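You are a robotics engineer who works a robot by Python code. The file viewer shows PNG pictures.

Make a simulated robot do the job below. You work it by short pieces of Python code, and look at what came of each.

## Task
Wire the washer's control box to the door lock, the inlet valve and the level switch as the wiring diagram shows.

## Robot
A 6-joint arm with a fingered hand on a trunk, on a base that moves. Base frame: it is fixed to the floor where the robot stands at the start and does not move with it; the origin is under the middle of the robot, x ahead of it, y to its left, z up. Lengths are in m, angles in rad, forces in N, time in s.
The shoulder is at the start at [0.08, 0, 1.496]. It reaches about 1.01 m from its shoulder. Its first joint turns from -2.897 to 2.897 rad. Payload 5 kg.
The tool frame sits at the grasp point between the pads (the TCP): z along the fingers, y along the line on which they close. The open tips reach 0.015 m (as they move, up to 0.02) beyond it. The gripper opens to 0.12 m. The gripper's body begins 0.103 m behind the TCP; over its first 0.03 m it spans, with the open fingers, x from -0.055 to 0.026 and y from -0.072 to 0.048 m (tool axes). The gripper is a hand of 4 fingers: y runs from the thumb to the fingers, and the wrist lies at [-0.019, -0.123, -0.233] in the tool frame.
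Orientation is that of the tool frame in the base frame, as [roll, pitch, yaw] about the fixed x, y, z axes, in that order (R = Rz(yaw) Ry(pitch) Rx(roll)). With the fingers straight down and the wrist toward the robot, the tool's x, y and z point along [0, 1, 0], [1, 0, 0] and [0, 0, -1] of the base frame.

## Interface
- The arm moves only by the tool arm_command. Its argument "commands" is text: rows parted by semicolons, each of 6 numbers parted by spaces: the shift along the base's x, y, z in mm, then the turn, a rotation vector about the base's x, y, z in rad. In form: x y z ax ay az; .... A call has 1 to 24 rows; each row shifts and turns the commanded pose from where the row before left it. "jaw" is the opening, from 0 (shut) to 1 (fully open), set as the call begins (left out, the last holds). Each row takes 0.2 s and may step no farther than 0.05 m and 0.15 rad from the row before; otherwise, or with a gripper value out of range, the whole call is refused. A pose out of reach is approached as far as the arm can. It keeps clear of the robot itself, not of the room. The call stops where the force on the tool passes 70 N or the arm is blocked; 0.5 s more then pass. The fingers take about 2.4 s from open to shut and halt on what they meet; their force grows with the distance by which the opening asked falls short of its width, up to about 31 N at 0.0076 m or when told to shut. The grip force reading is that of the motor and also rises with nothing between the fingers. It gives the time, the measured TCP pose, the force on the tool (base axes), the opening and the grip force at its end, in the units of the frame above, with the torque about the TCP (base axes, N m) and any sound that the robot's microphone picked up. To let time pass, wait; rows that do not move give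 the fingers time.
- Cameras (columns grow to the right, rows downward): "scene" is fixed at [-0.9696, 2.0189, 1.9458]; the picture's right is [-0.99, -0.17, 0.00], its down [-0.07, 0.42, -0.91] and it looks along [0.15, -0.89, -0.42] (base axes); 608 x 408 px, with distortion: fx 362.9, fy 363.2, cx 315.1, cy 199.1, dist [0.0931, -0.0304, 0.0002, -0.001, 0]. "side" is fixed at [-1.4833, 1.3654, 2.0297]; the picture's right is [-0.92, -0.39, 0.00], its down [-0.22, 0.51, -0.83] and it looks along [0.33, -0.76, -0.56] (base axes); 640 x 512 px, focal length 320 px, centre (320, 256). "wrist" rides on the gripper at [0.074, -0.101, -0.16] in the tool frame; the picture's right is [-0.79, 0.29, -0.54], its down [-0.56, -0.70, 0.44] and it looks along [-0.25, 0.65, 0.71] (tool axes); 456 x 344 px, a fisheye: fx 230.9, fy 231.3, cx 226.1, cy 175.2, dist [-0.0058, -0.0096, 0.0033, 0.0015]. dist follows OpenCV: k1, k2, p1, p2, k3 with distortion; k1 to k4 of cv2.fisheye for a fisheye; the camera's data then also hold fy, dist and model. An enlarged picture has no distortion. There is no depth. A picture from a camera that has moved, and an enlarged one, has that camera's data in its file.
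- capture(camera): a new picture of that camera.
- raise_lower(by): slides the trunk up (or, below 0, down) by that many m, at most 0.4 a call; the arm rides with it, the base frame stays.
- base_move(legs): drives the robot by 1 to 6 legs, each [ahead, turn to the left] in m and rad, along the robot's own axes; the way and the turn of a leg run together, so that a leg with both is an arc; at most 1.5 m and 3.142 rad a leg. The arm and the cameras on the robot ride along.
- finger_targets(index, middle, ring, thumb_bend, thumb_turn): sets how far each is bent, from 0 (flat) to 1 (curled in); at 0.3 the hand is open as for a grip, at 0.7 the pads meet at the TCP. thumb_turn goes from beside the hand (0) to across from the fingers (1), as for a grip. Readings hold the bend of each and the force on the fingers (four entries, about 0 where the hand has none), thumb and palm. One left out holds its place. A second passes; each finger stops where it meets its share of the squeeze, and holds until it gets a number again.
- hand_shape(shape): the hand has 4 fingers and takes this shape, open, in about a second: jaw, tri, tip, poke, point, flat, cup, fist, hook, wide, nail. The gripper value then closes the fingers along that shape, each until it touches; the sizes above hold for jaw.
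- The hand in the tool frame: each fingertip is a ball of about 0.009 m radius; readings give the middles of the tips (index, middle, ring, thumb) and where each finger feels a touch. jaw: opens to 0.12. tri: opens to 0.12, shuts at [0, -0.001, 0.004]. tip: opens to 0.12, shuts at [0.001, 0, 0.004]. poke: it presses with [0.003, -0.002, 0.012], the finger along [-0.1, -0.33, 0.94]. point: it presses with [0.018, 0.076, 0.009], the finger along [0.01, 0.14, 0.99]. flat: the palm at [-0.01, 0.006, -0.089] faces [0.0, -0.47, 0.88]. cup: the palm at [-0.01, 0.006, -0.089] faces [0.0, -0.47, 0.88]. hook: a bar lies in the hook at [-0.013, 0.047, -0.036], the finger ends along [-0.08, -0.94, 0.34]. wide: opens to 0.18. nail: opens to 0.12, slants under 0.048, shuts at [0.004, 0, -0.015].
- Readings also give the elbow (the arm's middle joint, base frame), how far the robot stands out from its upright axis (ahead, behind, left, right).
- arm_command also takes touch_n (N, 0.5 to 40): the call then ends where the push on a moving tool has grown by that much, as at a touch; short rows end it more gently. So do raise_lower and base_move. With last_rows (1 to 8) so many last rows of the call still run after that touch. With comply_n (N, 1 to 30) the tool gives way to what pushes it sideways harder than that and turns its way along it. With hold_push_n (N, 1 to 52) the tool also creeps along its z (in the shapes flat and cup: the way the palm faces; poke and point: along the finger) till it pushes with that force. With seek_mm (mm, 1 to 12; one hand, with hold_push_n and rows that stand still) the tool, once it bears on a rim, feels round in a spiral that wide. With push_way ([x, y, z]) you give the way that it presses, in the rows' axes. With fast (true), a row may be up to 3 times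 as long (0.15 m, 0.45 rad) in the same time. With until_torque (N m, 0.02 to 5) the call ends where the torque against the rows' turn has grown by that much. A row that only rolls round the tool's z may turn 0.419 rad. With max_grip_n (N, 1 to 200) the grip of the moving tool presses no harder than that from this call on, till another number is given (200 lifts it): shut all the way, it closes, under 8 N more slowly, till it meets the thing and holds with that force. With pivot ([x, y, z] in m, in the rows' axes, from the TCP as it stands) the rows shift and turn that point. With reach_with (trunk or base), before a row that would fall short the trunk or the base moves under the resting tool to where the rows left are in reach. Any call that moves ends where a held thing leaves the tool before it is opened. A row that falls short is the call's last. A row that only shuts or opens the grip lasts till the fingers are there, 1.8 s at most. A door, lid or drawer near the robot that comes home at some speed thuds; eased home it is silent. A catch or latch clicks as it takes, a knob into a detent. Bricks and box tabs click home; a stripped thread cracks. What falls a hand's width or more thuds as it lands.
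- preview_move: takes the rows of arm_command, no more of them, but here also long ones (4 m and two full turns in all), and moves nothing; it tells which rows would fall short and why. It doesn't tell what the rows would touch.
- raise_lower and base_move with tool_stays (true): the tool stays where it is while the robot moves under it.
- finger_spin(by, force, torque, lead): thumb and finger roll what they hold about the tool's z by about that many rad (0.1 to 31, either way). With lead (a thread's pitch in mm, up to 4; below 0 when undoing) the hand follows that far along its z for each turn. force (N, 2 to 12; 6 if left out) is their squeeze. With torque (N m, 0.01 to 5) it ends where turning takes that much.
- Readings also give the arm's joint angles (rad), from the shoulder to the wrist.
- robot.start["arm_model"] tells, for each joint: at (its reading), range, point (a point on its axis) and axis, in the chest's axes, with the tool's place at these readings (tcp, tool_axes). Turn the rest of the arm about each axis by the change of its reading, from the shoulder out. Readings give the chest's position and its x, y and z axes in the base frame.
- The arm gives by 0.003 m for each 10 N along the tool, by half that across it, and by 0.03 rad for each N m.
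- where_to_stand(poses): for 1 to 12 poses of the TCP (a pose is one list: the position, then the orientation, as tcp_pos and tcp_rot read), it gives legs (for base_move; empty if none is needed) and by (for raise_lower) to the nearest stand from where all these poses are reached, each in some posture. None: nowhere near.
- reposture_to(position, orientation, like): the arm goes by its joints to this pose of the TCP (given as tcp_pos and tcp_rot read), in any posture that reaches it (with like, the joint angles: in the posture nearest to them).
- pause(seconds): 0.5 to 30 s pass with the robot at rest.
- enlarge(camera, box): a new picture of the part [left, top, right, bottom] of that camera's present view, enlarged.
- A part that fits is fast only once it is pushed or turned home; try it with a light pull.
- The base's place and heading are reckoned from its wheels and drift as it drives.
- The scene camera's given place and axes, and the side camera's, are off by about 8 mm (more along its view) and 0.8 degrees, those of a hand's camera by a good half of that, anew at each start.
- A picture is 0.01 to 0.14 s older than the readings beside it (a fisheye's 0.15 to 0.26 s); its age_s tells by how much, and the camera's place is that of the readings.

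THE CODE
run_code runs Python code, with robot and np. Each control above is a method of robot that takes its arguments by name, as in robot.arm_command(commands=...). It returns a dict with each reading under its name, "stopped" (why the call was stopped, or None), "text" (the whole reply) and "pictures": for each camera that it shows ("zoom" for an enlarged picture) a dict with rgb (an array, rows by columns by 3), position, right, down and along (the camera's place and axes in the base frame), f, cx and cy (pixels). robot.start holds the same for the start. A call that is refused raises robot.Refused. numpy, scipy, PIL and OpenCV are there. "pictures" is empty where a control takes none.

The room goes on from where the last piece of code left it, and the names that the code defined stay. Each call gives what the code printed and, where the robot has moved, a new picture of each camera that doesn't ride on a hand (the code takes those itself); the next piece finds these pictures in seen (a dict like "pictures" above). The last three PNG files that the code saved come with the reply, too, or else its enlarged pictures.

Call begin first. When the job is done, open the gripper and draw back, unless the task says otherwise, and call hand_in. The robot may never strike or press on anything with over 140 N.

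Request:
begin()

```text
The code runs in /workdir/runs/start0.
time: 0.0
tcp_pos: [0.7131, -0.0545, 1.1299]
tcp_rot: [3.141, -0.002, 1.57]
force: [-0.1, -0.1, -0.1]
ft_torque: [-0.01, 0.01, 0.02]
finger_gap: 0.1198
grasp_force: 0.0
shape: jaw
bend: [0.3, 0.3, 0.3, 0.3, 0.97]
finger forces: [0.1, 0.0, 0.1, 0.0, 0.0, 0.1]
fingertips: [[0.0082, 0.0679, 0.004], [-0.0137, 0.0695, 0.0054], [-0.036, 0.0685, 0.0002], [0.0001, -0.0696, 0.0019]]
joint angles: [0.143, 0.525, 0.0, 1.785, 0.086, -1.669, -0.106]
elbow: [0.3134, -0.0321, 1.1621]
trunk travel left (down, up): [-0.775, 0.065]
robot x, y, heading: [0.0005, -0.0026, 0.0]
stands out: [0.805, 0.296, 0.338, 0.338]
chest position: [0.0008, -0.0001, 1.4967]
chest axes: [[1.0, 0.0, -0.0001], [0.0, 1.0, 0.0], [0.0001, 0.0, 1.0]]
at 0 s; pictures: scene, side
```

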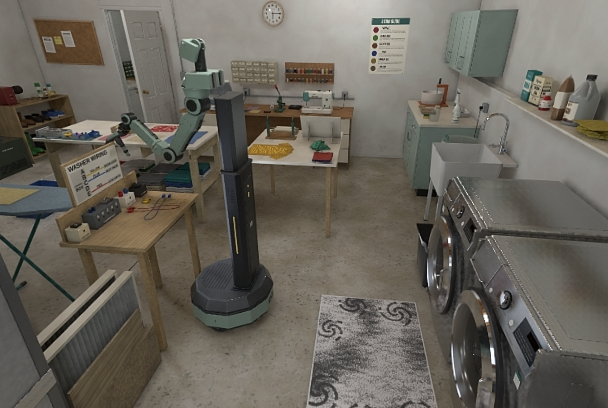

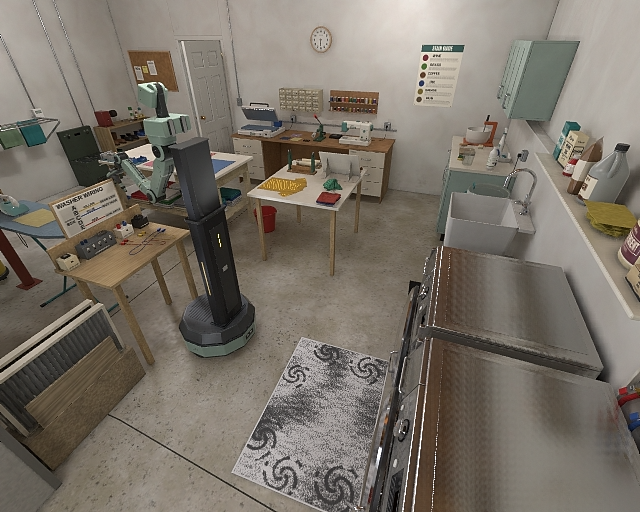

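```python
from PIL import Image
import json
def save(p,name,scale=1):
    im=Image.fromarray(p['rgb'])
    if scale!=1: im=im.resize((int(im.width*scale),int(im.height*scale)),Image.LANCZOS)
    im.save(name)
print(robot.start.keys())
print(robot.start['arm_model'])
a=robot.enlarge(camera='scene',box=[50,135,200,255]); save(a['pictures']['zoom'],'a.png')
b=robot.enlarge(camera='side',box=[40,170,190,290]); save(b['pictures']['zoom'],'b.png')
c=robot.capture(camera='wrist'); save(c['pictures']['wrist'],'c.png',2)
print(c['text']); print({k:v for k,v in c['pictures']['wrist'].items() if k!='rgb'})
print({k:v for k,v in a['pictures']['zoom'].items() if k!='rgb'},a['pictures']['zoom']['rgb'].shape)
```

```text
dict_keys(['stopped', 'text', 'time', 'tcp_pos', 'tcp_rot', 'force', 'ft_torque', 'finger_gap', 'grasp_force', 'shape', 'bend', 'finger forces', 'fingertips', 'joint angles', 'elbow', 'trunk travel left (down, up)', 'robot x, y, heading', 'stands out', 'chest position', 'chest axes', 'pictures', 'arm_model'])
{'at': [0.14312, 0.52534, 0.0, 1.78495, 0.08639, -1.66906, -0.10629], 'range': [[-2.86234, 2.86234], [-1.15192, 2.16421], [0.0, 0.0], [0.03491, 2.56563], [-2.86234, 2.86234], [-2.00713, 2.00713], [-3.00197, 3.00197]], 'point': [[0.0798, 0.0, 0.1051], [0.0798, 0.0, 0.0001], [0.1405, -0.0087, -0.1056], [0.3151, -0.0339, -0.3327], [0.4204, -0.0491, -0.288], [0.5894, -0.0734, -0.1323], [0.6316, -0.0734, -0.1882]], 'axis': [[0.0001, 0.0, -1.0], [-0.1427, -0.9898, 0.0], [0.0, 0.0, 0.0], [-0.1427, -0.9898, 0.0], [0.7312, -0.1054, 0.6739], [-0.0847, -0.9944, -0.0637], [0.6019, -0.0001, -0.7986]], 'slides': [False, False, False, False, False, False, False], 'tcp': [0.7124, -0.054, -0.3653], 'tool_axes': [[0.0, 1.0, -0.0001], [1.0, 0.0, 0.0001], [0.0001, -0.0001, -1.0]]}
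taken
{'position': array([0.6096, 0.0204, 1.2902]), 'right': array([ 0.2893, -0.7888,  0.5422]), 'down': array([-0.7003, -0.5607, -0.4419]), 'along': array([ 0.6526, -0.2518, -0.7146]), 'f': 230.9, 'cx': 226.1, 'cy': 175.2, 'fy': 231.3, 'dist': array([-0.0058, -0.0096,  0.0033,  0.0015]), 'model': 'fisheye', 'age_s': 0.199}
{'position': array([-0.9696,  2.0189,  1.9458]), 'right': array([-0.9855, -0.1698,  0.    ]), 'down': array([-0.0721,  0.4188, -0.9052]), 'along': array([ 0.1537, -0.8921, -0.425 ]), 'f': 1254.4, 'cx': 940.6, 'cy': 218.7, 'age_s': 0.073} (410, 608, 3)
at 0 s; pictures: a.png, b.png, c.png
```

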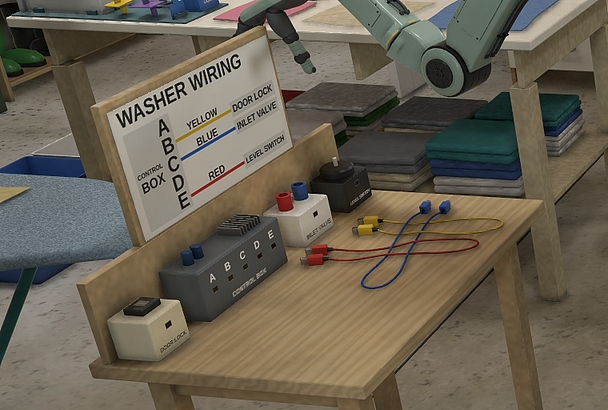

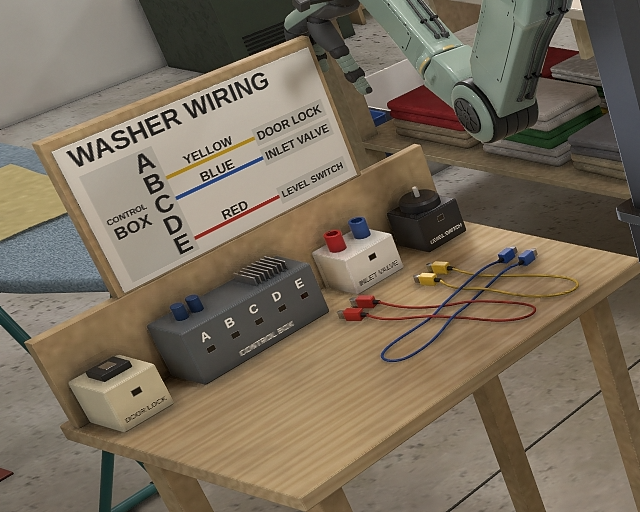

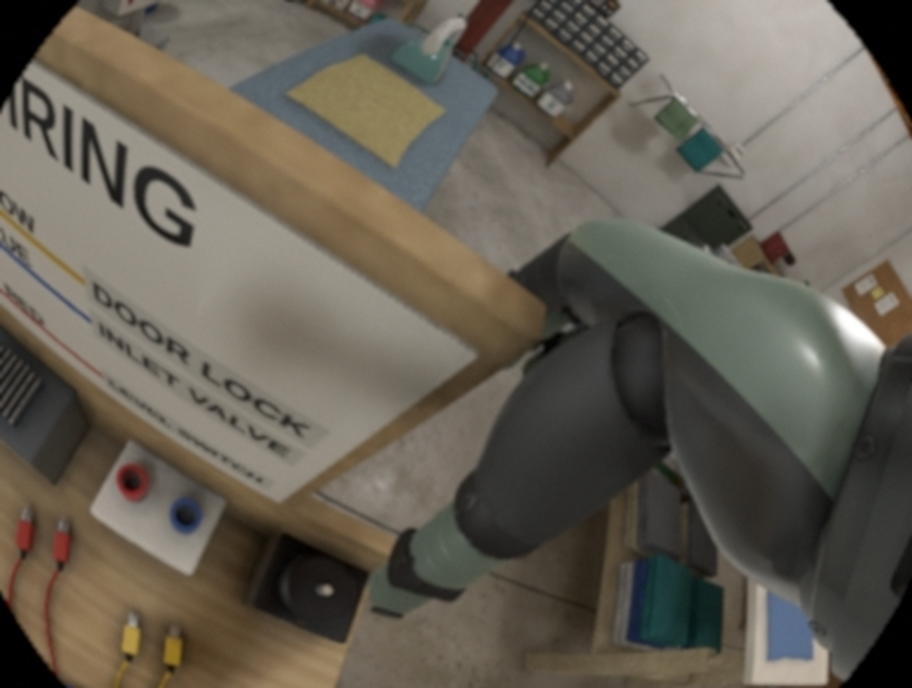

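```python
Z={}
for nm,cam,box in [('a','side',[48,178,128,242]),('b','side',[50,218,125,278]),('c','side',[108,205,178,261])]:
    Z[nm]=robot.enlarge(camera=cam,box=box)['pictures']['zoom']; save(Z[nm],nm+'.png',1.5)
    print({k:v for k,v in Z[nm].items() if k!='rgb'},Z[nm]['rgb'].shape)
```

```text
{'position': array([-1.4833,  1.3654,  2.0297]), 'right': array([-0.92  , -0.3918,  0.    ]), 'down': array([-0.2188,  0.5137, -0.8296]), 'along': array([ 0.3251, -0.7633, -0.5584]), 'f': 2563.0, 'cx': 2176.0, 'cy': 624.0, 'age_s': 0.052} (512, 640, 3)
{'position': array([-1.4833,  1.3654,  2.0297]), 'right': array([-0.92  , -0.3918,  0.    ]), 'down': array([-0.2188,  0.5137, -0.8296]), 'along': array([ 0.3251, -0.7633, -0.5584]), 'f': 2733.9, 'cx': 2304.0, 'cy': 324.3, 'age_s': 0.052} (512, 640, 3)
{'position': array([-1.4833,  1.3654,  2.0297]), 'right': array([-0.92  , -0.3918,  0.    ]), 'down': array([-0.2188,  0.5137, -0.8296]), 'along': array([ 0.3251, -0.7633, -0.5584]), 'f': 2929.2, 'cx': 1938.3, 'cy': 466.3, 'age_s': 0.052} (512, 640, 3)
at 0 s; pictures: a.png, b.png, c.png
```

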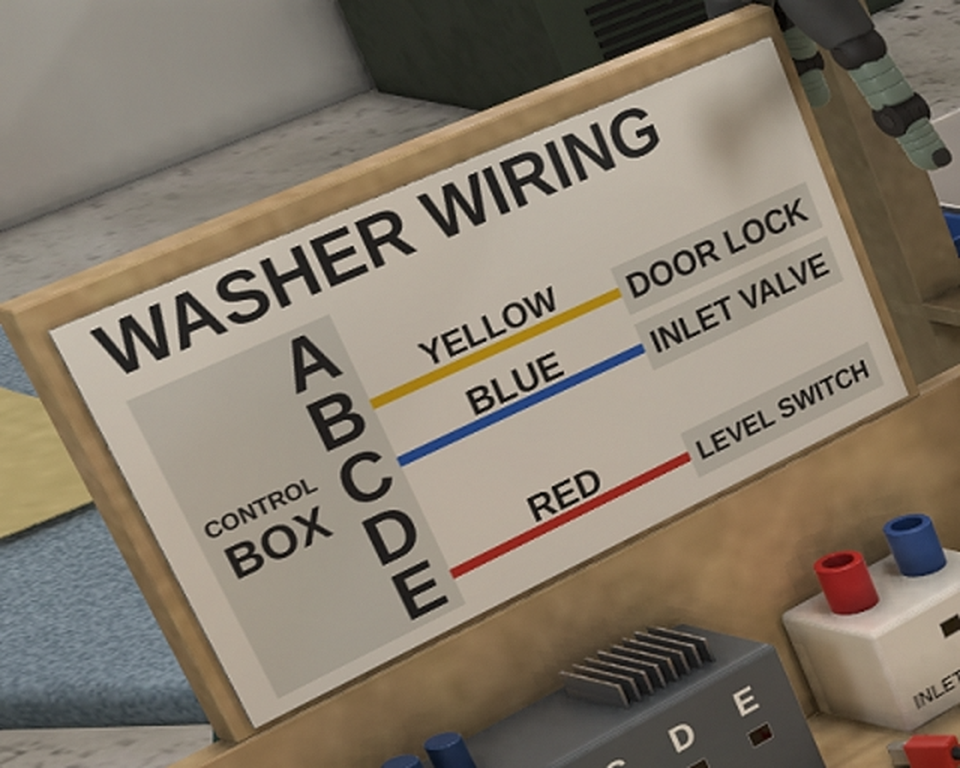

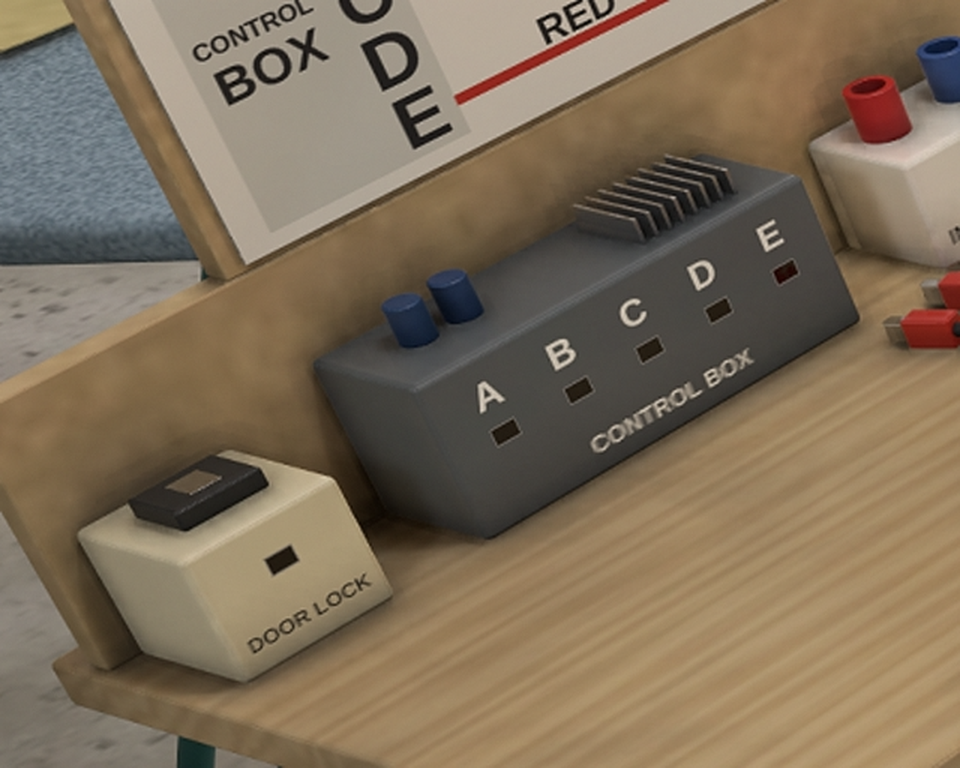

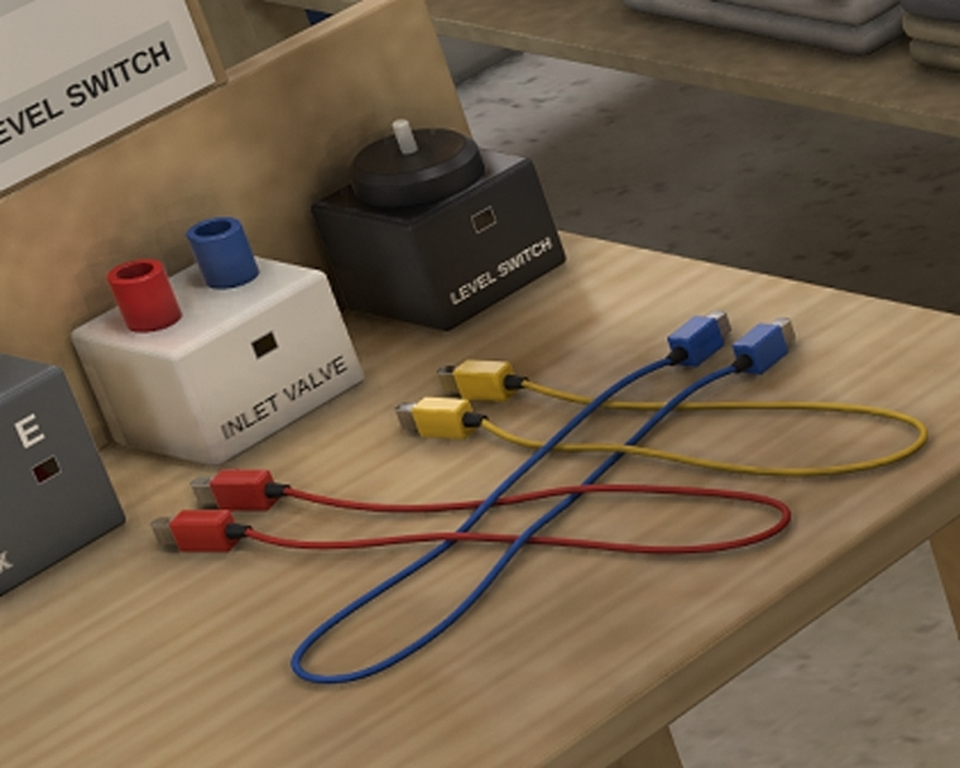

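```python
import cv2
from scipy.spatial.transform import Rotation as Rot
np.set_printoptions(precision=4,suppress=True,linewidth=150)
def ray(p,u,v):
    x=(u-p['cx'])/p['f']; y=(v-p['cy'])/p.get('fy',p['f'])
    if 'dist' in p and p.get('dist') is not None:
        pts=np.array([[[x,y]]],float)
        if p.get('model')=='fisheye':
            x,y=cv2.fisheye.undistortPoints(pts,np.eye(3),np.array(p['dist']))[0,0]
        else:
            x,y=cv2.undistortPoints(pts,np.eye(3),np.array(p['dist']))[0,0]
    d=x*np.array(p['right'])+y*np.array(p['down'])+np.array(p['along'])
    return np.array(p['position']),d/np.linalg.norm(d)
def tri(rays):
    A=np.zeros((3,3));b=np.zeros(3)
    for o,d in rays:
        M=np.eye(3)-np.outer(d,d);A+=M;b+=M@o
    X=np.linalg.solve(A,b)
    return X,[np.linalg.norm(np.cross(X-o,d)) for o,d in rays]
def onz(r,z):
    o,d=r; return o+d*(z-o[2])/d[2]
for nm,cam,box in [('sb','scene',[55,195,125,242]),('sc','scene',[110,170,180,217])]:
    Z[nm]=robot.enlarge(camera=cam,box=box)['pictures']['zoom']; save(Z[nm],nm+'.png',1.5)
```

```text
at 0 s; pictures: sb.png, sc.png
```

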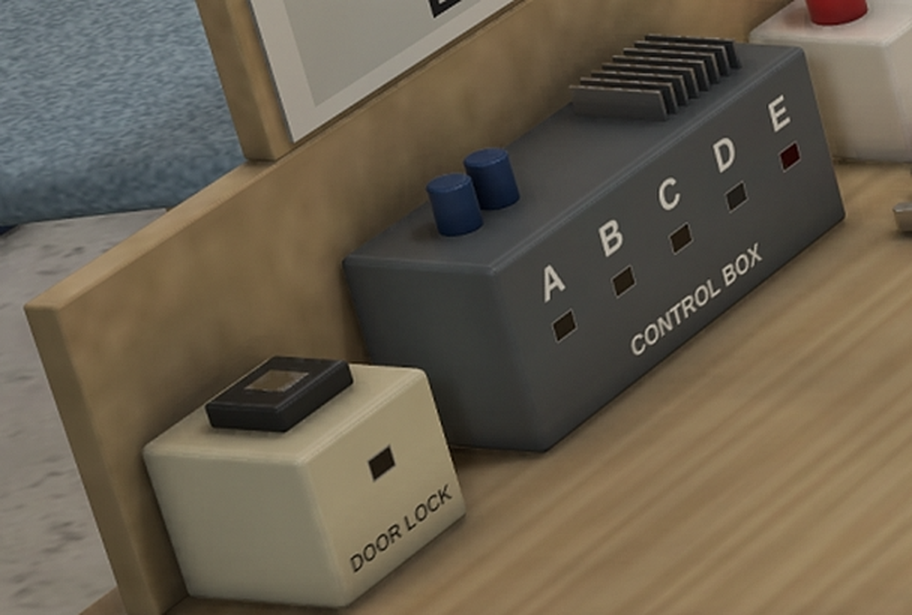

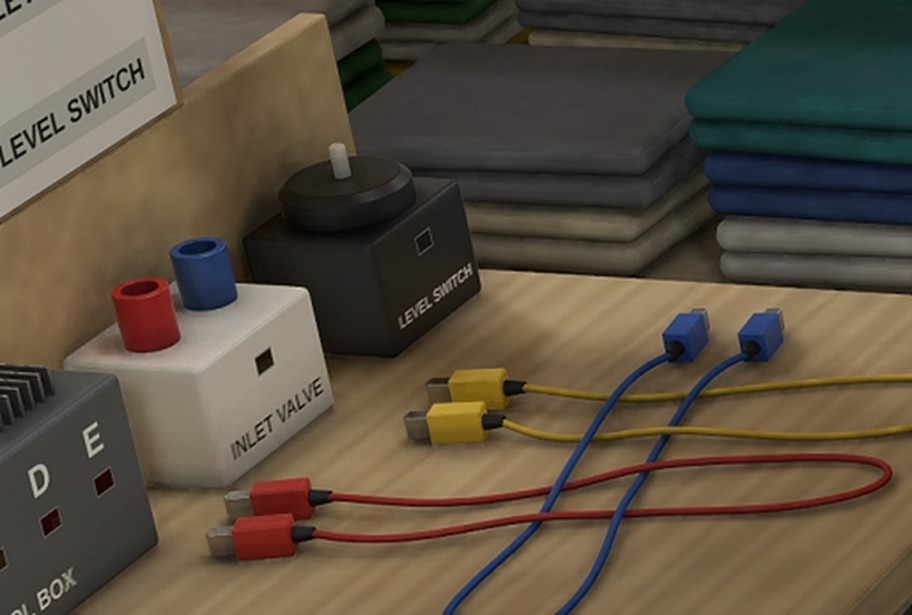

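```python
def T2(n1,p1,n2,p2,s=1.5):
    return tri([ray(Z[n1],p1[0]/s,p1[1]/s),ray(Z[n2],p2[0]/s,p2[1]/s)])
P={'door':(('b',(282,560)),('sb',(382,463))),
'A':(('b',(506,431)),('sb',(564,326))),'B':(('b',(579,390)),('sb',(623,281))),'C':(('b',(650,349)),('sb',(681,238))),'D':(('b',(719,309)),('sb',(736,196))),'E':(('b',(785,271)),('sb',(790,156))),
'cbBL':(('b',(490,539)),('sb',(545,451))),'cbBR':(('b',(859,319)),('sb',(845,218))),'cbTL':(('b',(417,389)),('sb',(492,270))),
'valve':(('c',(264,344)),('sc',(264,361))),'level':(('c',(483,219)),('sc',(424,240))),
'r1':(('c',(200,530)),('sc',(265,536))),'r2':(('c',(241,489)),('sc',(281,498))),'y1':(('c',(441,417)),('sc',(456,422))),'y2':(('c',(482,380)),('sc',(477,387))),
'b1':(('c',(695,340)),('sc',(686,336))),'b2':(('c',(761,347)),('sc',(760,337))),
'boardBL':(('b',(222,280)),('sb',(248,160))),'backTR':(('c',(410,0)),('sc',(322,15)))}
for k,(a,b) in P.items(): print(k,*T2(a[0],a[1],b[0],b[1]))
```

```text
door [0.5883 0.4616 0.8951] [np.float64(0.01317777249284143), np.float64(0.01317777249284122)]
A [0.5932 0.3413 0.8968] [np.float64(0.013307607649130956), np.float64(0.013307607649131192)]
B [0.5941 0.3004 0.8978] [np.float64(0.013728742272283516), np.float64(0.013728742272283503)]
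C [0.595  0.259  0.8987] [np.float64(0.01367841986769078), np.float64(0.013678419867691038)]
D [0.597  0.2171 0.8993] [np.float64(0.013769001617693137), np.float64(0.013769001617693058)]
E [0.5973 0.1767 0.9006] [np.float64(0.013774141118773368), np.float64(0.013774141118773457)]
cbBL [0.5934 0.3705 0.8486] [np.float64(0.013572786494123048), np.float64(0.013572786494122954)]
cbBR [0.6004 0.1476 0.8526] [np.float64(0.013518581968768859), np.float64(0.013518581968768928)]
cbTL [0.595  0.3696 0.939 ] [np.float64(0.013877485735458333), np.float64(0.013877485735458347)]
valve [0.6028 0.0422 0.9023] [np.float64(0.014333644596711527), np.float64(0.014333644596711296)]
level [ 0.6067 -0.1044  0.9056] [np.float64(0.015024637064964366), np.float64(0.015024637064964319)]
r1 [0.5389 0.15   0.863 ] [np.float64(0.013632807040868259), np.float64(0.013632807040868418)]
r2 [0.5555 0.1119 0.863 ] [np.float64(0.014305667333321398), np.float64(0.014305667333321481)]
y1 [0.5205 0.0171 0.863 ] [np.float64(0.014175002757267179), np.float64(0.014175002757267276)]
y2 [ 0.5312 -0.0197  0.8644] [np.float64(0.014715928613572005), np.float64(0.01471592861357218)]
b1 [ 0.4581 -0.0966  0.8649] [np.float64(0.014304944955761683), np.float64(0.01430494495576183)]
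b2 [ 0.4221 -0.1073  0.8626] [np.float64(0.013992869996112139), np.float64(0.01399286999611255)]
boardBL [0.6864 0.3846 0.9909] [np.float64(0.015510289864012127), np.float64(0.015510289864011978)]
backTR [ 0.6732 -0.1522  1.0085] [np.float64(0.01833326725893457), np.float64(0.018333267258934527)]
at 0 s; pictures: none, as the robot has not moved
```

```python
w=c['pictures']['wrist']
for k,uv in {'r1':(25,535),'r2':(62,545),'y1':(131,639),'y2':(173,650)}.items():
    a_,b_=P[k]
    rs=[ray(Z[a_[0]],a_[1][0]/1.5,a_[1][1]/1.5),ray(Z[b_[0]],b_[1][0]/1.5,b_[1][1]/1.5),ray(w,uv[0]/2,uv[1]/2)]
    print(k,tri(rs),tri([rs[0],rs[2]]),tri([rs[1],rs[2]]))
e=robot.enlarge(camera='wrist',box=[0,200,200,344]); save(e['pictures']['zoom'],'a.png',1.5)
print({k:v for k,v in e['pictures']['zoom'].items() if k!='rgb'},e['pictures']['zoom']['rgb'].shape)
e=robot.enlarge(camera='scene',box=[60,70,230,184]); save(e['pictures']['zoom'],'b.png',1.5)
```

```text
r1 (array([0.5484, 0.148 , 0.8597]), [np.float64(0.015327735962560837), np.float64(0.013630454509858492), np.float64(0.009375705584347893)]) (array([0.5488, 0.1521, 0.8458]), [np.float64(0.008043355685908768), np.float64(0.008043355685908773)]) (array([0.5524, 0.1469, 0.8733]), [np.float64(0.0056265675569787425), np.float64(0.0056265675569785525)])
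r2 (array([0.5631, 0.1126, 0.8612]), [np.float64(0.016384686284631404), np.float64(0.014265046215322852), np.float64(0.010934928525621753)]) (array([0.5642, 0.1161, 0.846 ]), [np.float64(0.009327223536502971), np.float64(0.009327223536502982)]) (array([0.567 , 0.1129, 0.8759]), [np.float64(0.0065198785457948865), np.float64(0.006519878545795001)])
y1 (array([0.5265, 0.0209, 0.8614]), [np.float64(0.016004440779491622), np.float64(0.015520655925976658), np.float64(0.013614873609412267)]) (array([0.5275, 0.0229, 0.8452]), [np.float64(0.01007950748370985), np.float64(0.010079507483709987)]) (array([0.5308, 0.0246, 0.8766]), [np.float64(0.009581563921738393), np.float64(0.009581563921738376)])
y2 (array([ 0.5376, -0.0156,  0.8624]), [np.float64(0.01642946357035595), np.float64(0.016480665761341006), np.float64(0.014535323929062255)]) (array([ 0.5393, -0.0145,  0.8448]), [np.float64(0.010355096866071941), np.float64(0.010355096866072075)]) (array([ 0.5415, -0.0104,  0.8787]), [np.float64(0.010476970136153679), np.float64(0.010476970136153669)])
{'position': array([0.6096, 0.0204, 1.2902]), 'right': array([ 0.2893, -0.7888,  0.5422]), 'down': array([-0.7003, -0.5607, -0.4419]), 'along': array([ 0.6526, -0.2518, -0.7146]), 'f': 223.9, 'cx': 480.1, 'cy': -24.5, 'age_s': 0.199} (456, 456, 3)
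at 0 s; pictures: a.png, b.png
```

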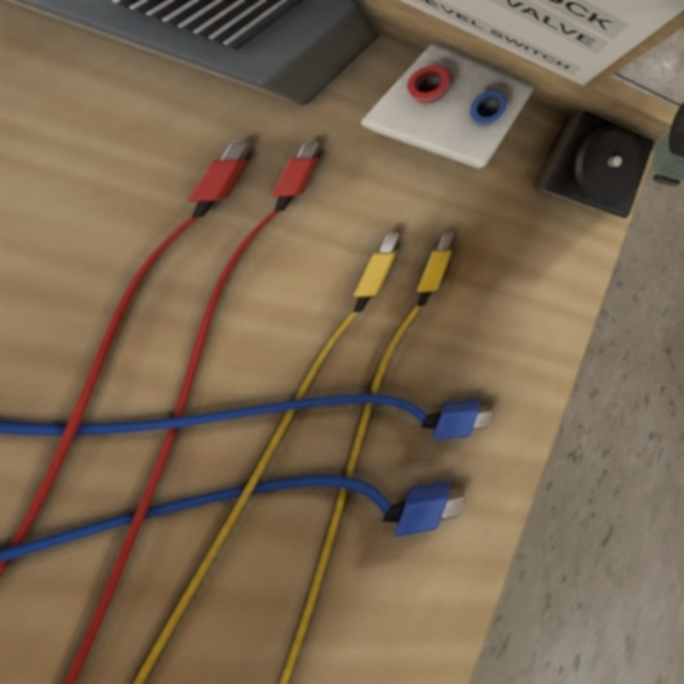

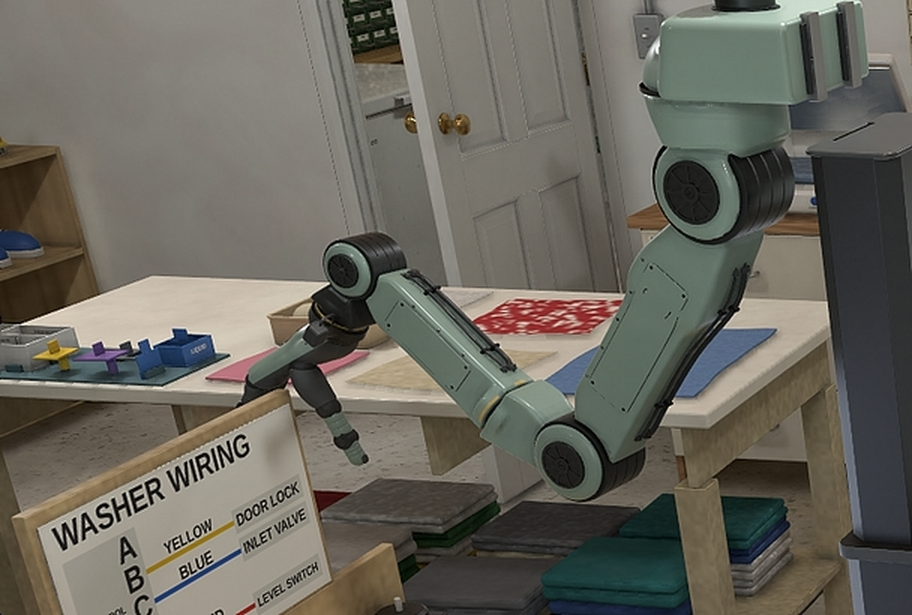

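```python
S={'last':robot.start}
def upd(r):
    if 'tcp_pos' in r: S['last']=r
    return r
def pose(r=None):
    r=r or S['last']
    return np.array(r['tcp_pos'],float),Rot.from_euler('xyz',r['tcp_rot']).as_matrix()
def brief(r):
    print('t',r.get('time'),'pos',np.array(r['tcp_pos']),'rot',np.array(r['tcp_rot']),'F',r['force'],'T',r['ft_torque'],'gap',r['finger_gap'],'gf',r['grasp_force'],'ff',r['finger forces'],'stop',r['stopped'])
def rows_to(p,R=None,step=0.04,astep=0.12,frm=None):
    p0,R0=frm if frm is not None else pose()
    if R is None: R=R0
    d=np.array(p)-p0; w=Rot.from_matrix(R@R0.T).as_rotvec()
    n=max(1,int(np.ceil(max(np.linalg.norm(d)/step,np.linalg.norm(w)/astep))))
    return [np.r_[d/n*1000,w/n]]*n
def fmt(rows): return '; '.join(' '.join('%.3f'%x for x in r[:3])+' '+' '.join('%.5f'%x for x in r[3:]) for r in rows)
def cmd(rows,**kw):
    r=None
    for i in range(0,len(rows),24):
        r=upd(robot.arm_command(commands=fmt(rows[i:i+24]),**kw))
        if r['stopped']: break
    return r
def go(p,R=None,step=0.04,astep=0.12,quiet=False,**kw):
    r=cmd(rows_to(p,R,step,astep),**kw)
    if not quiet or r['stopped']: brief(r)
    return r
def rel(d,step=0.04,**kw):
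    d=np.array(d,float); n=max(1,int(np.ceil(np.linalg.norm(d)/step)))
    r=cmd([np.r_[d/n*1000,0,0,0]]*n,**kw); brief(r); return r
def prev(p,R=None,frm=None):
    print(robot.preview_move(commands=fmt(rows_to(p,R,0.2,0.5,frm)))['text'])
# board corner
print(tri([ray(Z['a'],772/1.5,6/1.5),ray(w,540/2,305/2)]))
r=rel([0,-0.015,0.16],step=0.02)
print(r['text'])
c=robot.capture(camera='wrist'); save(c['pictures']['wrist'],'c.png',2)
```

```text
(array([ 0.6448, -0.0062,  1.2553]), [np.float64(0.011240699681401954), np.float64(0.011240699681402096)])
t 2.2 pos [ 0.7107 -0.0701  1.2914] rot [ 3.141 -0.002  1.57 ] F [-0.3, -0.6, 0.1] T [0.02, 0.02, 0.01] gap 0.1196 gf 0.0 ff [0.1, 0.1, 0.1, 0.0, 0.0, 0.0] stop None
time: 2.2
tcp_pos: [0.7107, -0.0701, 1.2914]
tcp_rot: [3.141, -0.002, 1.57]
force: [-0.3, -0.6, 0.1]
ft_torque: [0.02, 0.02, 0.01]
finger_gap: 0.1196
grasp_force: 0.0
shape: jaw
bend: [0.3, 0.3, 0.3, 0.3, 0.97]
finger forces: [0.1, 0.1, 0.1, 0.0, 0.0, 0.0]
fingertips: [[0.0082, 0.0679, 0.004], [-0.0137, 0.0695, 0.0054], [-0.036, 0.0685, 0.0002], [0.0001, -0.0696, 0.0019]]
joint angles: [0.175, 0.812, 0.0, 1.838, 0.115, -2.009, -0.091]
elbow: [0.3948, -0.0546, 1.2453]
joints allow a turn about the tool's z of: [0.175, -0.349]
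trunk travel left (down, up): [-0.775, 0.065]
robot x, y, heading: [0.0005, -0.0026, 0.0]
stands out: [0.804, 0.296, 0.338, 0.338]
chest position: [0.0007, -0.0002, 1.4967]
chest axes: [[1.0, 0.0, -0.0001], [0.0, 1.0, 0.0001], [0.0001, -0.0001, 1.0]]
at 2 s; pictures: scene, side, c.png
```

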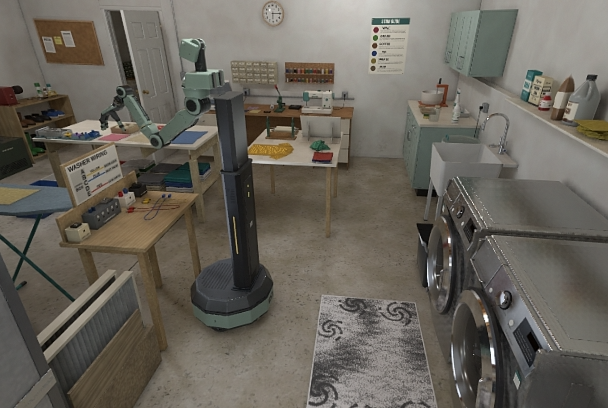

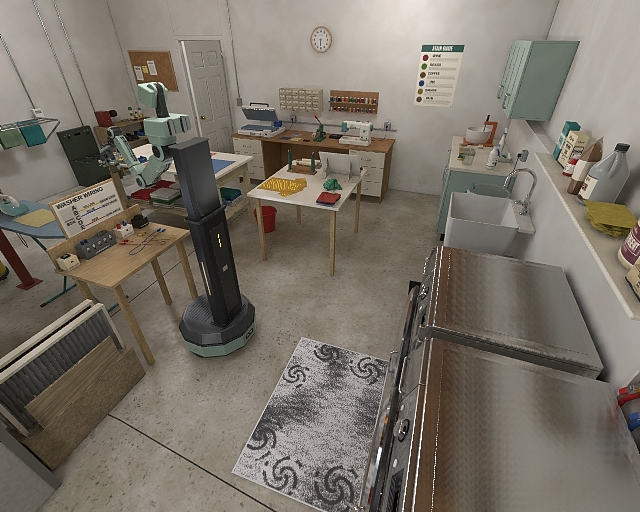

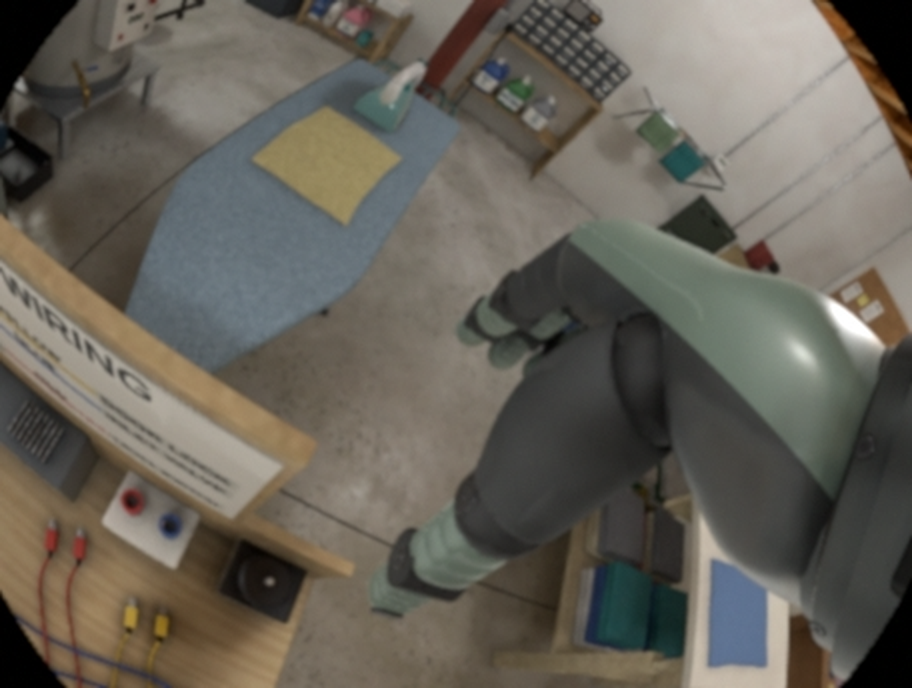

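```python
from scipy.optimize import least_squares
AM=robot.start['arm_model']
q0=np.array(AM['at']);PT=np.array(AM['point']);AX=np.array(AM['axis']);RG=np.array(AM['range'])
act=[0,1,3,4,5,6]
def fk(q,chest=None,pts=False):
    chest=np.array(S['last']['chest position']) if chest is None else np.array(chest)
    R=np.eye(3);t=np.zeros(3);js=[]
    for i in range(7):
        js.append(R@PT[i]+t+chest)
        if i==2: continue
        Ri=Rot.from_rotvec(AX[i]/np.linalg.norm(AX[i])*(q[i]-q0[i])).as_matrix()
        t=t+R@(PT[i]-Ri@PT[i]);R=R@Ri
    p=R@np.array(AM['tcp'])+t+chest; Rt=R@np.array(AM['tool_axes']).T
    return (p,Rt,js) if pts else (p,Rt)
def ik(p,R,qi,chest=None):
    def f(x):
        q=np.zeros(7);q[act]=x
        pp,RR=fk(q,chest)
        return np.r_[pp-p,0.3*Rot.from_matrix(RR@R.T).as_rotvec()]
    s=least_squares(f,np.clip(np.array(qi)[act],RG[act,0]+1e-4,RG[act,1]-1e-4),bounds=(RG[act,0],RG[act,1]))
    q=np.zeros(7);q[act]=s.x
    return q,np.linalg.norm(s.fun)
def Rg(yaw,lean,roll=0):
    # yaw: heading of tool x; lean: fingers tilt toward heading; roll about heading
    B=np.array([[1,0,0],[0,-1,0],[0,0,-1.]])
    return Rot.from_euler('z',yaw,degrees=True).as_matrix()@Rot.from_euler('x',roll,degrees=True).as_matrix()@Rot.from_euler('y',-lean,degrees=True).as_matrix()@B
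print(fk(S['last']['joint angles']),Rg(0,25))
qc=np.array(S['last']['joint angles'])
for cz in [1.497,1.56,1.4]:
  for nm,p,yaw in [('door',[0.57,0.46,0.895],0),('B',[0.57,0.3,0.895],0),('lev',[0.58,-0.1,0.895],0),('r1',[0.54,0.15,0.86],20),('b2',[0.42,-0.1,0.86],-80),('look',[0.45,0.15,1.0],0)]:
    for lean in [0,25,45]:
        q,e=ik(np.array(p),Rg(yaw,lean),[0,0.2,0,1.5,0,-1,0],[0,0,cz]); js=fk(q,[0,0,cz],True)[2]
        print(cz,nm,lean,q.round(2),round(e,4),'elbow',js[3].round(2),'wrist',js[5].round(2))
```

```text
(array([ 0.7123, -0.0709,  1.2931]), array([[ 0.001 ,  1.    ,  0.    ],
       [ 1.    , -0.001 , -0.0005],
       [-0.0005,  0.    , -1.    ]])) [[ 0.9063  0.      0.4226]
 [ 0.     -1.      0.    ]
 [ 0.4226  0.     -0.9063]]
1.497 door 0 [-0.89  1.01  0.    0.21 -0.39 -1.6   2.5 ] 0.0637 elbow [0.31 0.28 1.31] wrist [0.5  0.52 1.16]
1.497 door 25 [-0.99  0.95  0.    0.21 -0.65 -1.49  2.85] 0.037 elbow [0.27 0.3  1.29] wrist [0.43 0.54 1.12]
1.497 door 45 [-1.06  0.77  0.    0.46 -0.87 -1.53  3.  ] 0.0446 elbow [0.23 0.27 1.23] wrist [0.38 0.54 1.08]
1.497 B 0 [-0.73  0.75  0.    0.65 -0.48 -1.83  2.28] 0.0 elbow [0.31 0.2  1.22] wrist [0.55 0.42 1.13]
1.497 B 25 [-0.85  0.5   0.    1.01 -0.72 -1.75  2.52] 0.0 elbow [0.23 0.17 1.16] wrist [0.45 0.42 1.1 ]
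1.497 B 45 [-0.94  0.4   0.    1.01 -0.95 -1.63  2.83] 0.0 elbow [0.2  0.16 1.14] wrist [0.39 0.42 1.05]
1.497 lev 0 [-0.05  0.25  0.    1.48 -0.65 -1.73  1.51] 0.0 elbow [0.22 0.01 1.11] wrist [0.56 0.02 1.13]
1.497 lev 25 [-0.06  0.01  0.    1.7  -0.69 -1.37  1.8 ] 0.0 elbow [0.12 0.   1.09] wrist [0.46 0.02 1.1 ]
1.497 lev 45 [-0.07 -0.14  0.    1.7  -0.85 -1.02  2.18] 0.0 elbow [ 0.06 -0.    1.09] wrist [0.4  0.02 1.05]
1.497 r1 0 [-0.57  0.24  0.    1.39 -0.64 -1.75  1.72] 0.0 elbow [0.19 0.07 1.11] wrist [0.48 0.26 1.09]
1.497 r1 25 [-0.63  0.01  0.    1.6  -0.74 -1.44  2.04] 0.0 elbow [0.11 0.02 1.09] wrist [0.39 0.23 1.06]
1.497 r1 45 [-0.68 -0.12  0.    1.58 -0.96 -1.16  2.45] 0.0 elbow [ 0.07 -0.01  1.09] wrist [0.33 0.2  1.01]
1.497 b2 0 [ 0.14  0.19  0.    1.32 -0.23 -2.01  2.77] 0.0704 elbow [ 0.19 -0.02  1.1 ] wrist [ 0.53 -0.06  1.04]
1.497 b2 25 [-0.04  0.12  0.    1.39 -0.51 -2.01  3.  ] 0.0496 elbow [0.17 0.   1.1 ] wrist [0.5  0.02 1.04]
1.497 b2 45 [-0.12  0.08  0.    1.42 -0.76 -2.01  3.  ] 0.0758 elbow [0.15 0.01 1.09] wrist [0.48 0.05 1.03]
1.497 look 0 [-0.62  0.06  0.    1.88 -0.66 -2.01  1.84] 0.0921 elbow [0.13 0.04 1.09] wrist [0.4  0.23 1.18]
1.497 look 25 [-0.8  -0.01  0.    2.   -0.85 -2.01  2.13] 0.0219 elbow [0.1  0.02 1.09] wrist [0.33 0.26 1.19]
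1.497 look 45 [-0.96 -0.1   0.    1.97 -1.03 -1.9   2.46] 0.0 elbow [ 0.08 -0.    1.09] wrist [0.27 0.27 1.15]
1.56 door 0 [-0.89  0.94  0.    0.21 -0.39 -1.48  2.53] 0.0869 elbow [0.3  0.27 1.35] wrist [0.49 0.5  1.18]
1.56 door 25 [-0.99  0.88  0.    0.21 -0.65 -1.38  2.89] 0.0632 elbow [0.27 0.28 1.33] wrist [0.42 0.52 1.14]
1.56 door 45 [-1.04  0.71  0.    0.46 -0.85 -1.43  3.  ] 0.0752 elbow [0.23 0.25 1.28] wrist [0.38 0.51 1.11]
1.56 B 0 [-0.73  0.87  0.    0.21 -0.46 -1.53  2.42] 0.0117 elbow [0.33 0.23 1.33] wrist [0.54 0.41 1.14]
1.56 B 25 [-0.85  0.57  0.    0.69 -0.71 -1.57  2.68] 0.0 elbow [0.25 0.19 1.24] wrist [0.45 0.42 1.1 ]
1.56 B 45 [-0.93  0.48  0.    0.71 -0.94 -1.48  3.  ] 0.0068 elbow [0.21 0.18 1.22] wrist [0.39 0.42 1.05]
1.56 lev 0 [-0.05  0.26  0.    1.28 -0.64 -1.58  1.63] 0.0 elbow [0.22 0.01 1.18] wrist [0.56 0.02 1.13]
1.56 lev 25 [-0.06  0.02  0.    1.5  -0.72 -1.23  1.93] 0.0 elbow [0.13 0.   1.15] wrist [0.46 0.02 1.1 ]
1.56 lev 45 [-0.07 -0.1   0.    1.47 -0.96 -0.9   2.36] 0.0 elbow [ 0.08 -0.    1.15] wrist [0.4  0.02 1.05]
1.56 r1 0 [-0.57  0.27  0.    1.17 -0.63 -1.6   1.83] 0.0 elbow [0.2  0.08 1.18] wrist [0.48 0.26 1.09]
1.56 r1 25 [-0.63  0.04  0.    1.38 -0.77 -1.3   2.17] 0.0 elbow [0.12 0.03 1.15] wrist [0.39 0.23 1.06]
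1.56 r1 45 [-0.68 -0.07  0.    1.33 -1.05 -1.06  2.64] 0.0 elbow [0.09 0.01 1.15] wrist [0.33 0.2  1.01]
1.56 b2 0 [ 0.13  0.24  0.    1.17 -0.21 -2.01  2.8 ] 0.016 elbow [ 0.21 -0.02  1.17] wrist [ 0.54 -0.06  1.08]
1.56 b2 25 [-0.04  0.16  0.    1.26 -0.47 -2.01  3.  ] 0.0293 elbow [0.18 0.   1.16] wrist [0.51 0.02 1.08]
1.56 b2 45 [-0.11  0.11  0.    1.31 -0.7  -2.01  3.  ] 0.0906 elbow [0.16 0.01 1.16] wrist [0.49 0.04 1.07]
1.56 look 0 [-0.63  0.1   0.    1.71 -0.61 -2.01  1.95] 0.0552 elbow [0.14 0.05 1.16] wrist [0.42 0.25 1.2 ]
1.56 look 25 [-0.82 -0.01  0.    1.84 -0.79 -1.97  2.27] 0.0 elbow [0.1  0.03 1.15] wrist [0.33 0.27 1.2 ]
1.56 look 45 [-0.96 -0.12  0.    1.8  -0.98 -1.8   2.62] 0.0 elbow [ 0.07 -0.01  1.15] wrist [0.27 0.27 1.15]
1.4 door 0 [-0.89  1.13  0.    0.21 -0.4  -1.77  2.46] 0.0346 elbow [0.32 0.3  1.26] wrist [0.52 0.55 1.14]
1.4 door 25 [-1.    1.06  0.    0.21 -0.66 -1.66  2.79] 0.0035 elbow [0.28 0.32 1.24] wrist [0.45 0.58 1.1 ]
1.4 door 45 [-1.08  0.89  0.    0.41 -0.9  -1.67  3.  ] 0.0022 elbow [0.24 0.3  1.17] wrist [0.39 0.58 1.05]
1.4 B 0 [-0.73  0.79  0.    0.81 -0.53 -2.01  2.17] 0.0289 elbow [0.32 0.21 1.14] wrist [0.57 0.44 1.11]
1.4 B 25 [-0.85  0.49  0.    1.31 -0.78 -1.97  2.31] 0.0 elbow [0.23 0.17 1.06] wrist [0.45 0.42 1.1 ]
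1.4 B 45 [-0.94  0.37  0.    1.35 -0.99 -1.8   2.58] 0.0 elbow [0.19 0.15 1.03] wrist [0.39 0.42 1.05]
1.4 lev 0 [-0.05  0.3   0.    1.7  -0.7  -1.94  1.34] 0.0 elbow [0.24 0.01 1.02] wrist [0.56 0.02 1.13]
1.4 lev 25 [-0.06  0.05  0.    1.94 -0.67 -1.59  1.62] 0.0 elbow [0.14 0.   1.  ] wrist [0.46 0.02 1.1 ]
1.4 lev 45 [-0.07 -0.13  0.    1.98 -0.75 -1.22  1.95] 0.0 elbow [ 0.06 -0.    0.99] wrist [0.4  0.02 1.05]
1.4 r1 0 [-0.57  0.26  0.    1.65 -0.69 -1.97  1.54] 0.0 elbow [0.2  0.08 1.02] wrist [0.48 0.26 1.09]
1.4 r1 25 [-0.63  0.02  0.    1.87 -0.74 -1.65  1.85] 0.0 elbow [0.12 0.03 0.99] wrist [0.39 0.23 1.06]
1.4 r1 45 [-0.68 -0.14  0.    1.88 -0.89 -1.33  2.21] 0.0 elbow [ 0.07 -0.01  0.99] wrist [0.33 0.2  1.01]
1.4 b2 0 [ 0.16  0.02  0.    1.72 -0.29 -2.01  2.67] 0.1442 elbow [ 0.13 -0.01  0.99] wrist [ 0.46 -0.06  1.01]
1.4 b2 25 [-0.03  0.    0.    1.71 -0.61 -2.01  2.88] 0.1137 elbow [0.12 0.   0.99] wrist [0.46 0.01 1.  ]
1.4 b2 45 [-0.14  0.02  0.    1.62 -0.86 -2.01  3.  ] 0.099 elbow [0.12 0.01 0.99] wrist [0.46 0.05 0.98]
1.4 look 0 [-0.61  0.05  0.    2.1  -0.77 -2.01  1.67] 0.1439 elbow [0.13 0.03 1.  ] wrist [0.38 0.21 1.15]
1.4 look 25 [-0.78 -0.01  0.    2.2  -0.94 -2.01  1.93] 0.0654 elbow [0.11 0.03 0.99] wrist [0.32 0.23 1.16]
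1.4 look 45 [-0.95 -0.04  0.    2.19 -1.13 -2.01  2.19] 0.009 elbow [0.09 0.02 0.99] wrist [0.27 0.27 1.15]
at 2 s; pictures: none, as the robot has not moved
```

```python
r=upd(robot.raise_lower(by=0.055)); brief(r); print(r['chest position'])
qc=np.array(r['joint angles'])
HP=np.array([[x,y,z] for x in(-0.06,0.029) for y in(-0.08,0.088) for z in(-0.155,0.014)]+[[0.1,-0.12,-0.18],[0.1,-0.08,-0.14]])
def jpath(qs,n=None):
    out=[]
    for qa,qb in zip(qs[:-1],qs[1:]):
        qa=np.array(qa);qb=np.array(qb)
        m=n or max(2,int(np.ceil(np.abs(qb-qa).max()/0.06)))
        out+=[qa+(qb-qa)*(i+1)/m for i in range(m)]
    return out
q1,e1=ik(np.array([0.55,-0.2,1.30]),Rot.from_euler('y',-35,degrees=True).as_matrix()@Rg(90,0),qc); print(q1,e1)
q2,e2=ik(np.array([0.47,-0.12,1.12]),Rg(10,40),[0,0,0,1.7,-0.8,-1.4,1.8]); print(q2,e2)
for q in jpath([qc,q1,q2],6):
    p,R,js=fk(q,None,True); H=HP@R.T+p
    print(q.round(2),p.round(3),'max x',H[:,0].max().round(3),'max y',H[:,1].max().round(3),'min z',H[:,2].min().round(3),js[3].round(2))
```

```text
t 3.5 pos [ 0.7128 -0.0705  1.3461] rot [ 3.141 -0.002  1.57 ] F [-0.2, 0.4, -1.2] T [0.01, 0.05, 0.0] gap 0.1196 gf 0.0 ff [0.0, 0.0, 0.0, 0.1, 0.0, 0.0] stop None
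[0.0, 0.0006, 1.5502]
[ 0.751   0.168   0.      2.4025  0.7121 -1.4548 -0.3806] 6.839608216883346e-15
[ 0.1355 -0.3613  0.      2.4364 -0.4506 -1.2733  1.4516] 2.5644799728624373e-08
[ 0.27  0.7   0.    1.93  0.21 -1.91 -0.14] [ 0.697 -0.106  1.323] max x 0.787 max y -0.01 min z 1.301 [ 0.36 -0.08  1.27]
[ 0.37  0.6   0.    2.02  0.31 -1.82 -0.19] [ 0.676 -0.137  1.305] max x 0.767 max y -0.043 min z 1.276 [ 0.32 -0.09  1.24]
[ 0.46  0.49  0.    2.12  0.41 -1.73 -0.24] [ 0.649 -0.162  1.294] max x 0.74 max y -0.069 min z 1.257 [ 0.28 -0.1   1.21]
[ 0.56  0.38  0.    2.21  0.51 -1.64 -0.28] [ 0.618 -0.181  1.289] max x 0.707 max y -0.087 min z 1.245 [ 0.24 -0.1   1.19]
[ 0.65  0.28  0.    2.31  0.61 -1.55 -0.33] [ 0.585 -0.193  1.291] max x 0.67 max y -0.097 min z 1.24 [ 0.2  -0.09  1.17]
[ 0.75  0.17  0.    2.4   0.71 -1.45 -0.38] [ 0.55 -0.2   1.3 ] max x 0.63 max y -0.1 min z 1.243 [ 0.16 -0.07  1.16]
[ 0.65  0.08  0.    2.41  0.52 -1.42 -0.08] [ 0.55  -0.174  1.255] max x 0.637 max y -0.066 min z 1.193 [ 0.14 -0.04  1.15]
[ 0.55 -0.01  0.    2.41  0.32 -1.39  0.23] [ 0.544 -0.152  1.215] max x 0.632 max y -0.042 min z 1.154 [ 0.11 -0.02  1.14]
[ 0.44 -0.1   0.    2.42  0.13 -1.36  0.54] [ 0.532 -0.135  1.18 ] max x 0.615 max y -0.027 min z 1.123 [0.08 0.   1.14]
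[ 0.34 -0.18  0.    2.43 -0.06 -1.33  0.84] [ 0.515 -0.124  1.151] max x 0.588 max y -0.017 min z 1.1 [0.05 0.01 1.14]
[ 0.24 -0.27  0.    2.43 -0.26 -1.3   1.15] [ 0.493 -0.119  1.13 ] max x 0.554 max y -0.012 min z 1.082 [0.01 0.02 1.15]
[ 0.14 -0.36  0.    2.44 -0.45 -1.27  1.45] [ 0.47 -0.12  1.12] max x 0.516 max y -0.009 min z 1.071 [-0.03  0.02  1.16]
at 4 s; pictures: scene, side
```

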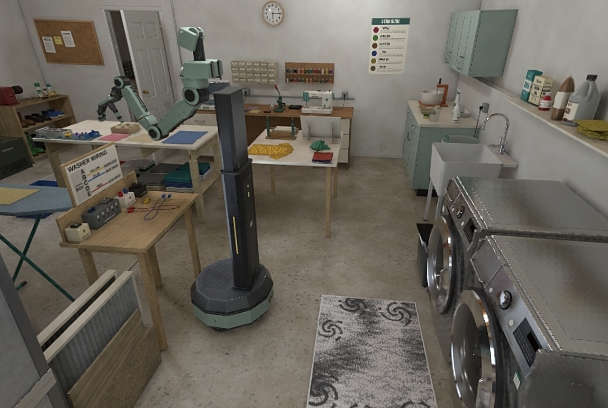

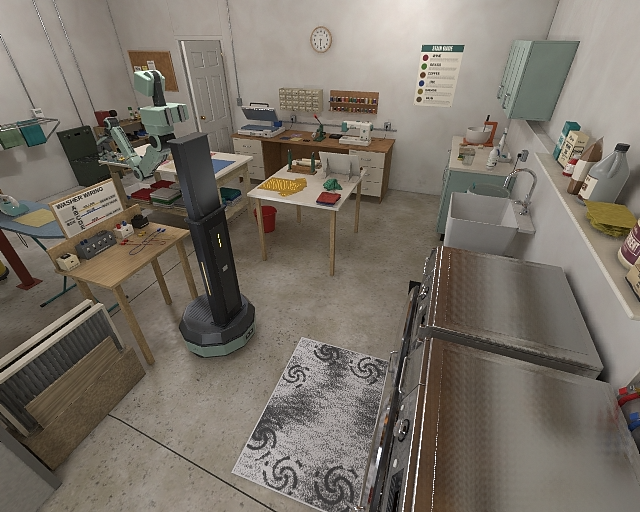

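```python
def jrows(qs):
    rows=[];pp,RR=pose()
    ps=[fk(q) for q in jpath(qs)]
    for p,R in ps:
        rows+=rows_to(p,R,0.04,0.12,(pp,RR)); pp,RR=p,R
    return rows
q2,e2=ik(np.array([0.49,-0.08,1.04]),Rg(10,25),[0,0,0,1.7,-0.8,-1.4,1.8]); print(q2,e2)
rows=jrows([qc,q1]); print(len(rows)); print(robot.preview_move(commands=fmt(rows))['text'])
r=cmd(rows); brief(r)
rows=jrows([np.array(r['joint angles']),q2]); print(len(rows)); print(robot.preview_move(commands=fmt(rows[:24]))['text'])
for q in jpath([q1,q2],6):
    p,R,js=fk(q,None,True); H=HP@R.T+p
    print(q.round(2),p.round(3),'max x',H[:,0].max().round(3),'max y',H[:,1].max().round(3),'min z',H[:,2].min().round(3),js[3].round(2))
```

```text
[-0.0738 -0.2233  0.      2.1991 -0.6022 -1.4918  1.5142] 3.57436391750774e-12
11
every row is in reach
fingertips at the last pose, as now bent (base frame): [[0.607, -0.192, 1.336], [0.609, -0.214, 1.336], [0.606, -0.236, 1.34], [0.494, -0.2, 1.259]]
t 6.3 pos [ 0.5515 -0.2016  1.3   ] rot [2.53  0.004 1.571] F [0.5, 0.9, -0.5] T [0.0, 0.03, 0.02] gap 0.1196 gf 0.1 ff [0.0, 0.0, 0.0, 0.1, 0.1, 0.1] stop None
32
every row is in reach
fingertips at the last pose, as now bent (base frame): [[0.562, -0.14, 1.07], [0.544, -0.149, 1.06], [0.525, -0.159, 1.056], [0.491, -0.022, 1.078]]
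[ 0.61  0.1   0.    2.37  0.49 -1.46 -0.06] [ 0.561 -0.168  1.241] max x 0.649 max y -0.065 min z 1.182 [ 0.15 -0.05  1.15]
[ 0.48  0.04  0.    2.33  0.27 -1.47  0.25] [ 0.561 -0.136  1.186] max x 0.651 max y -0.035 min z 1.134 [ 0.13 -0.03  1.15]
[ 0.34 -0.03  0.    2.3   0.05 -1.47  0.57] [ 0.551 -0.11   1.135] max x 0.638 max y -0.011 min z 1.094 [ 0.11 -0.01  1.14]
[ 0.2  -0.09  0.    2.27 -0.16 -1.48  0.88] [ 0.535 -0.091  1.092] max x 0.611 max y 0.01 min z 1.051 [ 0.08 -0.    1.14]
[ 0.06 -0.16  0.    2.23 -0.38 -1.49  1.2 ] [ 0.514 -0.082  1.059] max x 0.576 max y 0.026 min z 1.018 [0.06 0.   1.14]
[-0.07 -0.22  0.    2.2  -0.6  -1.49  1.51] [ 0.492 -0.081  1.04 ] max x 0.539 max y 0.039 min z 1.002 [ 0.03 -0.    1.14]
at 6 s; pictures: scene, side
```

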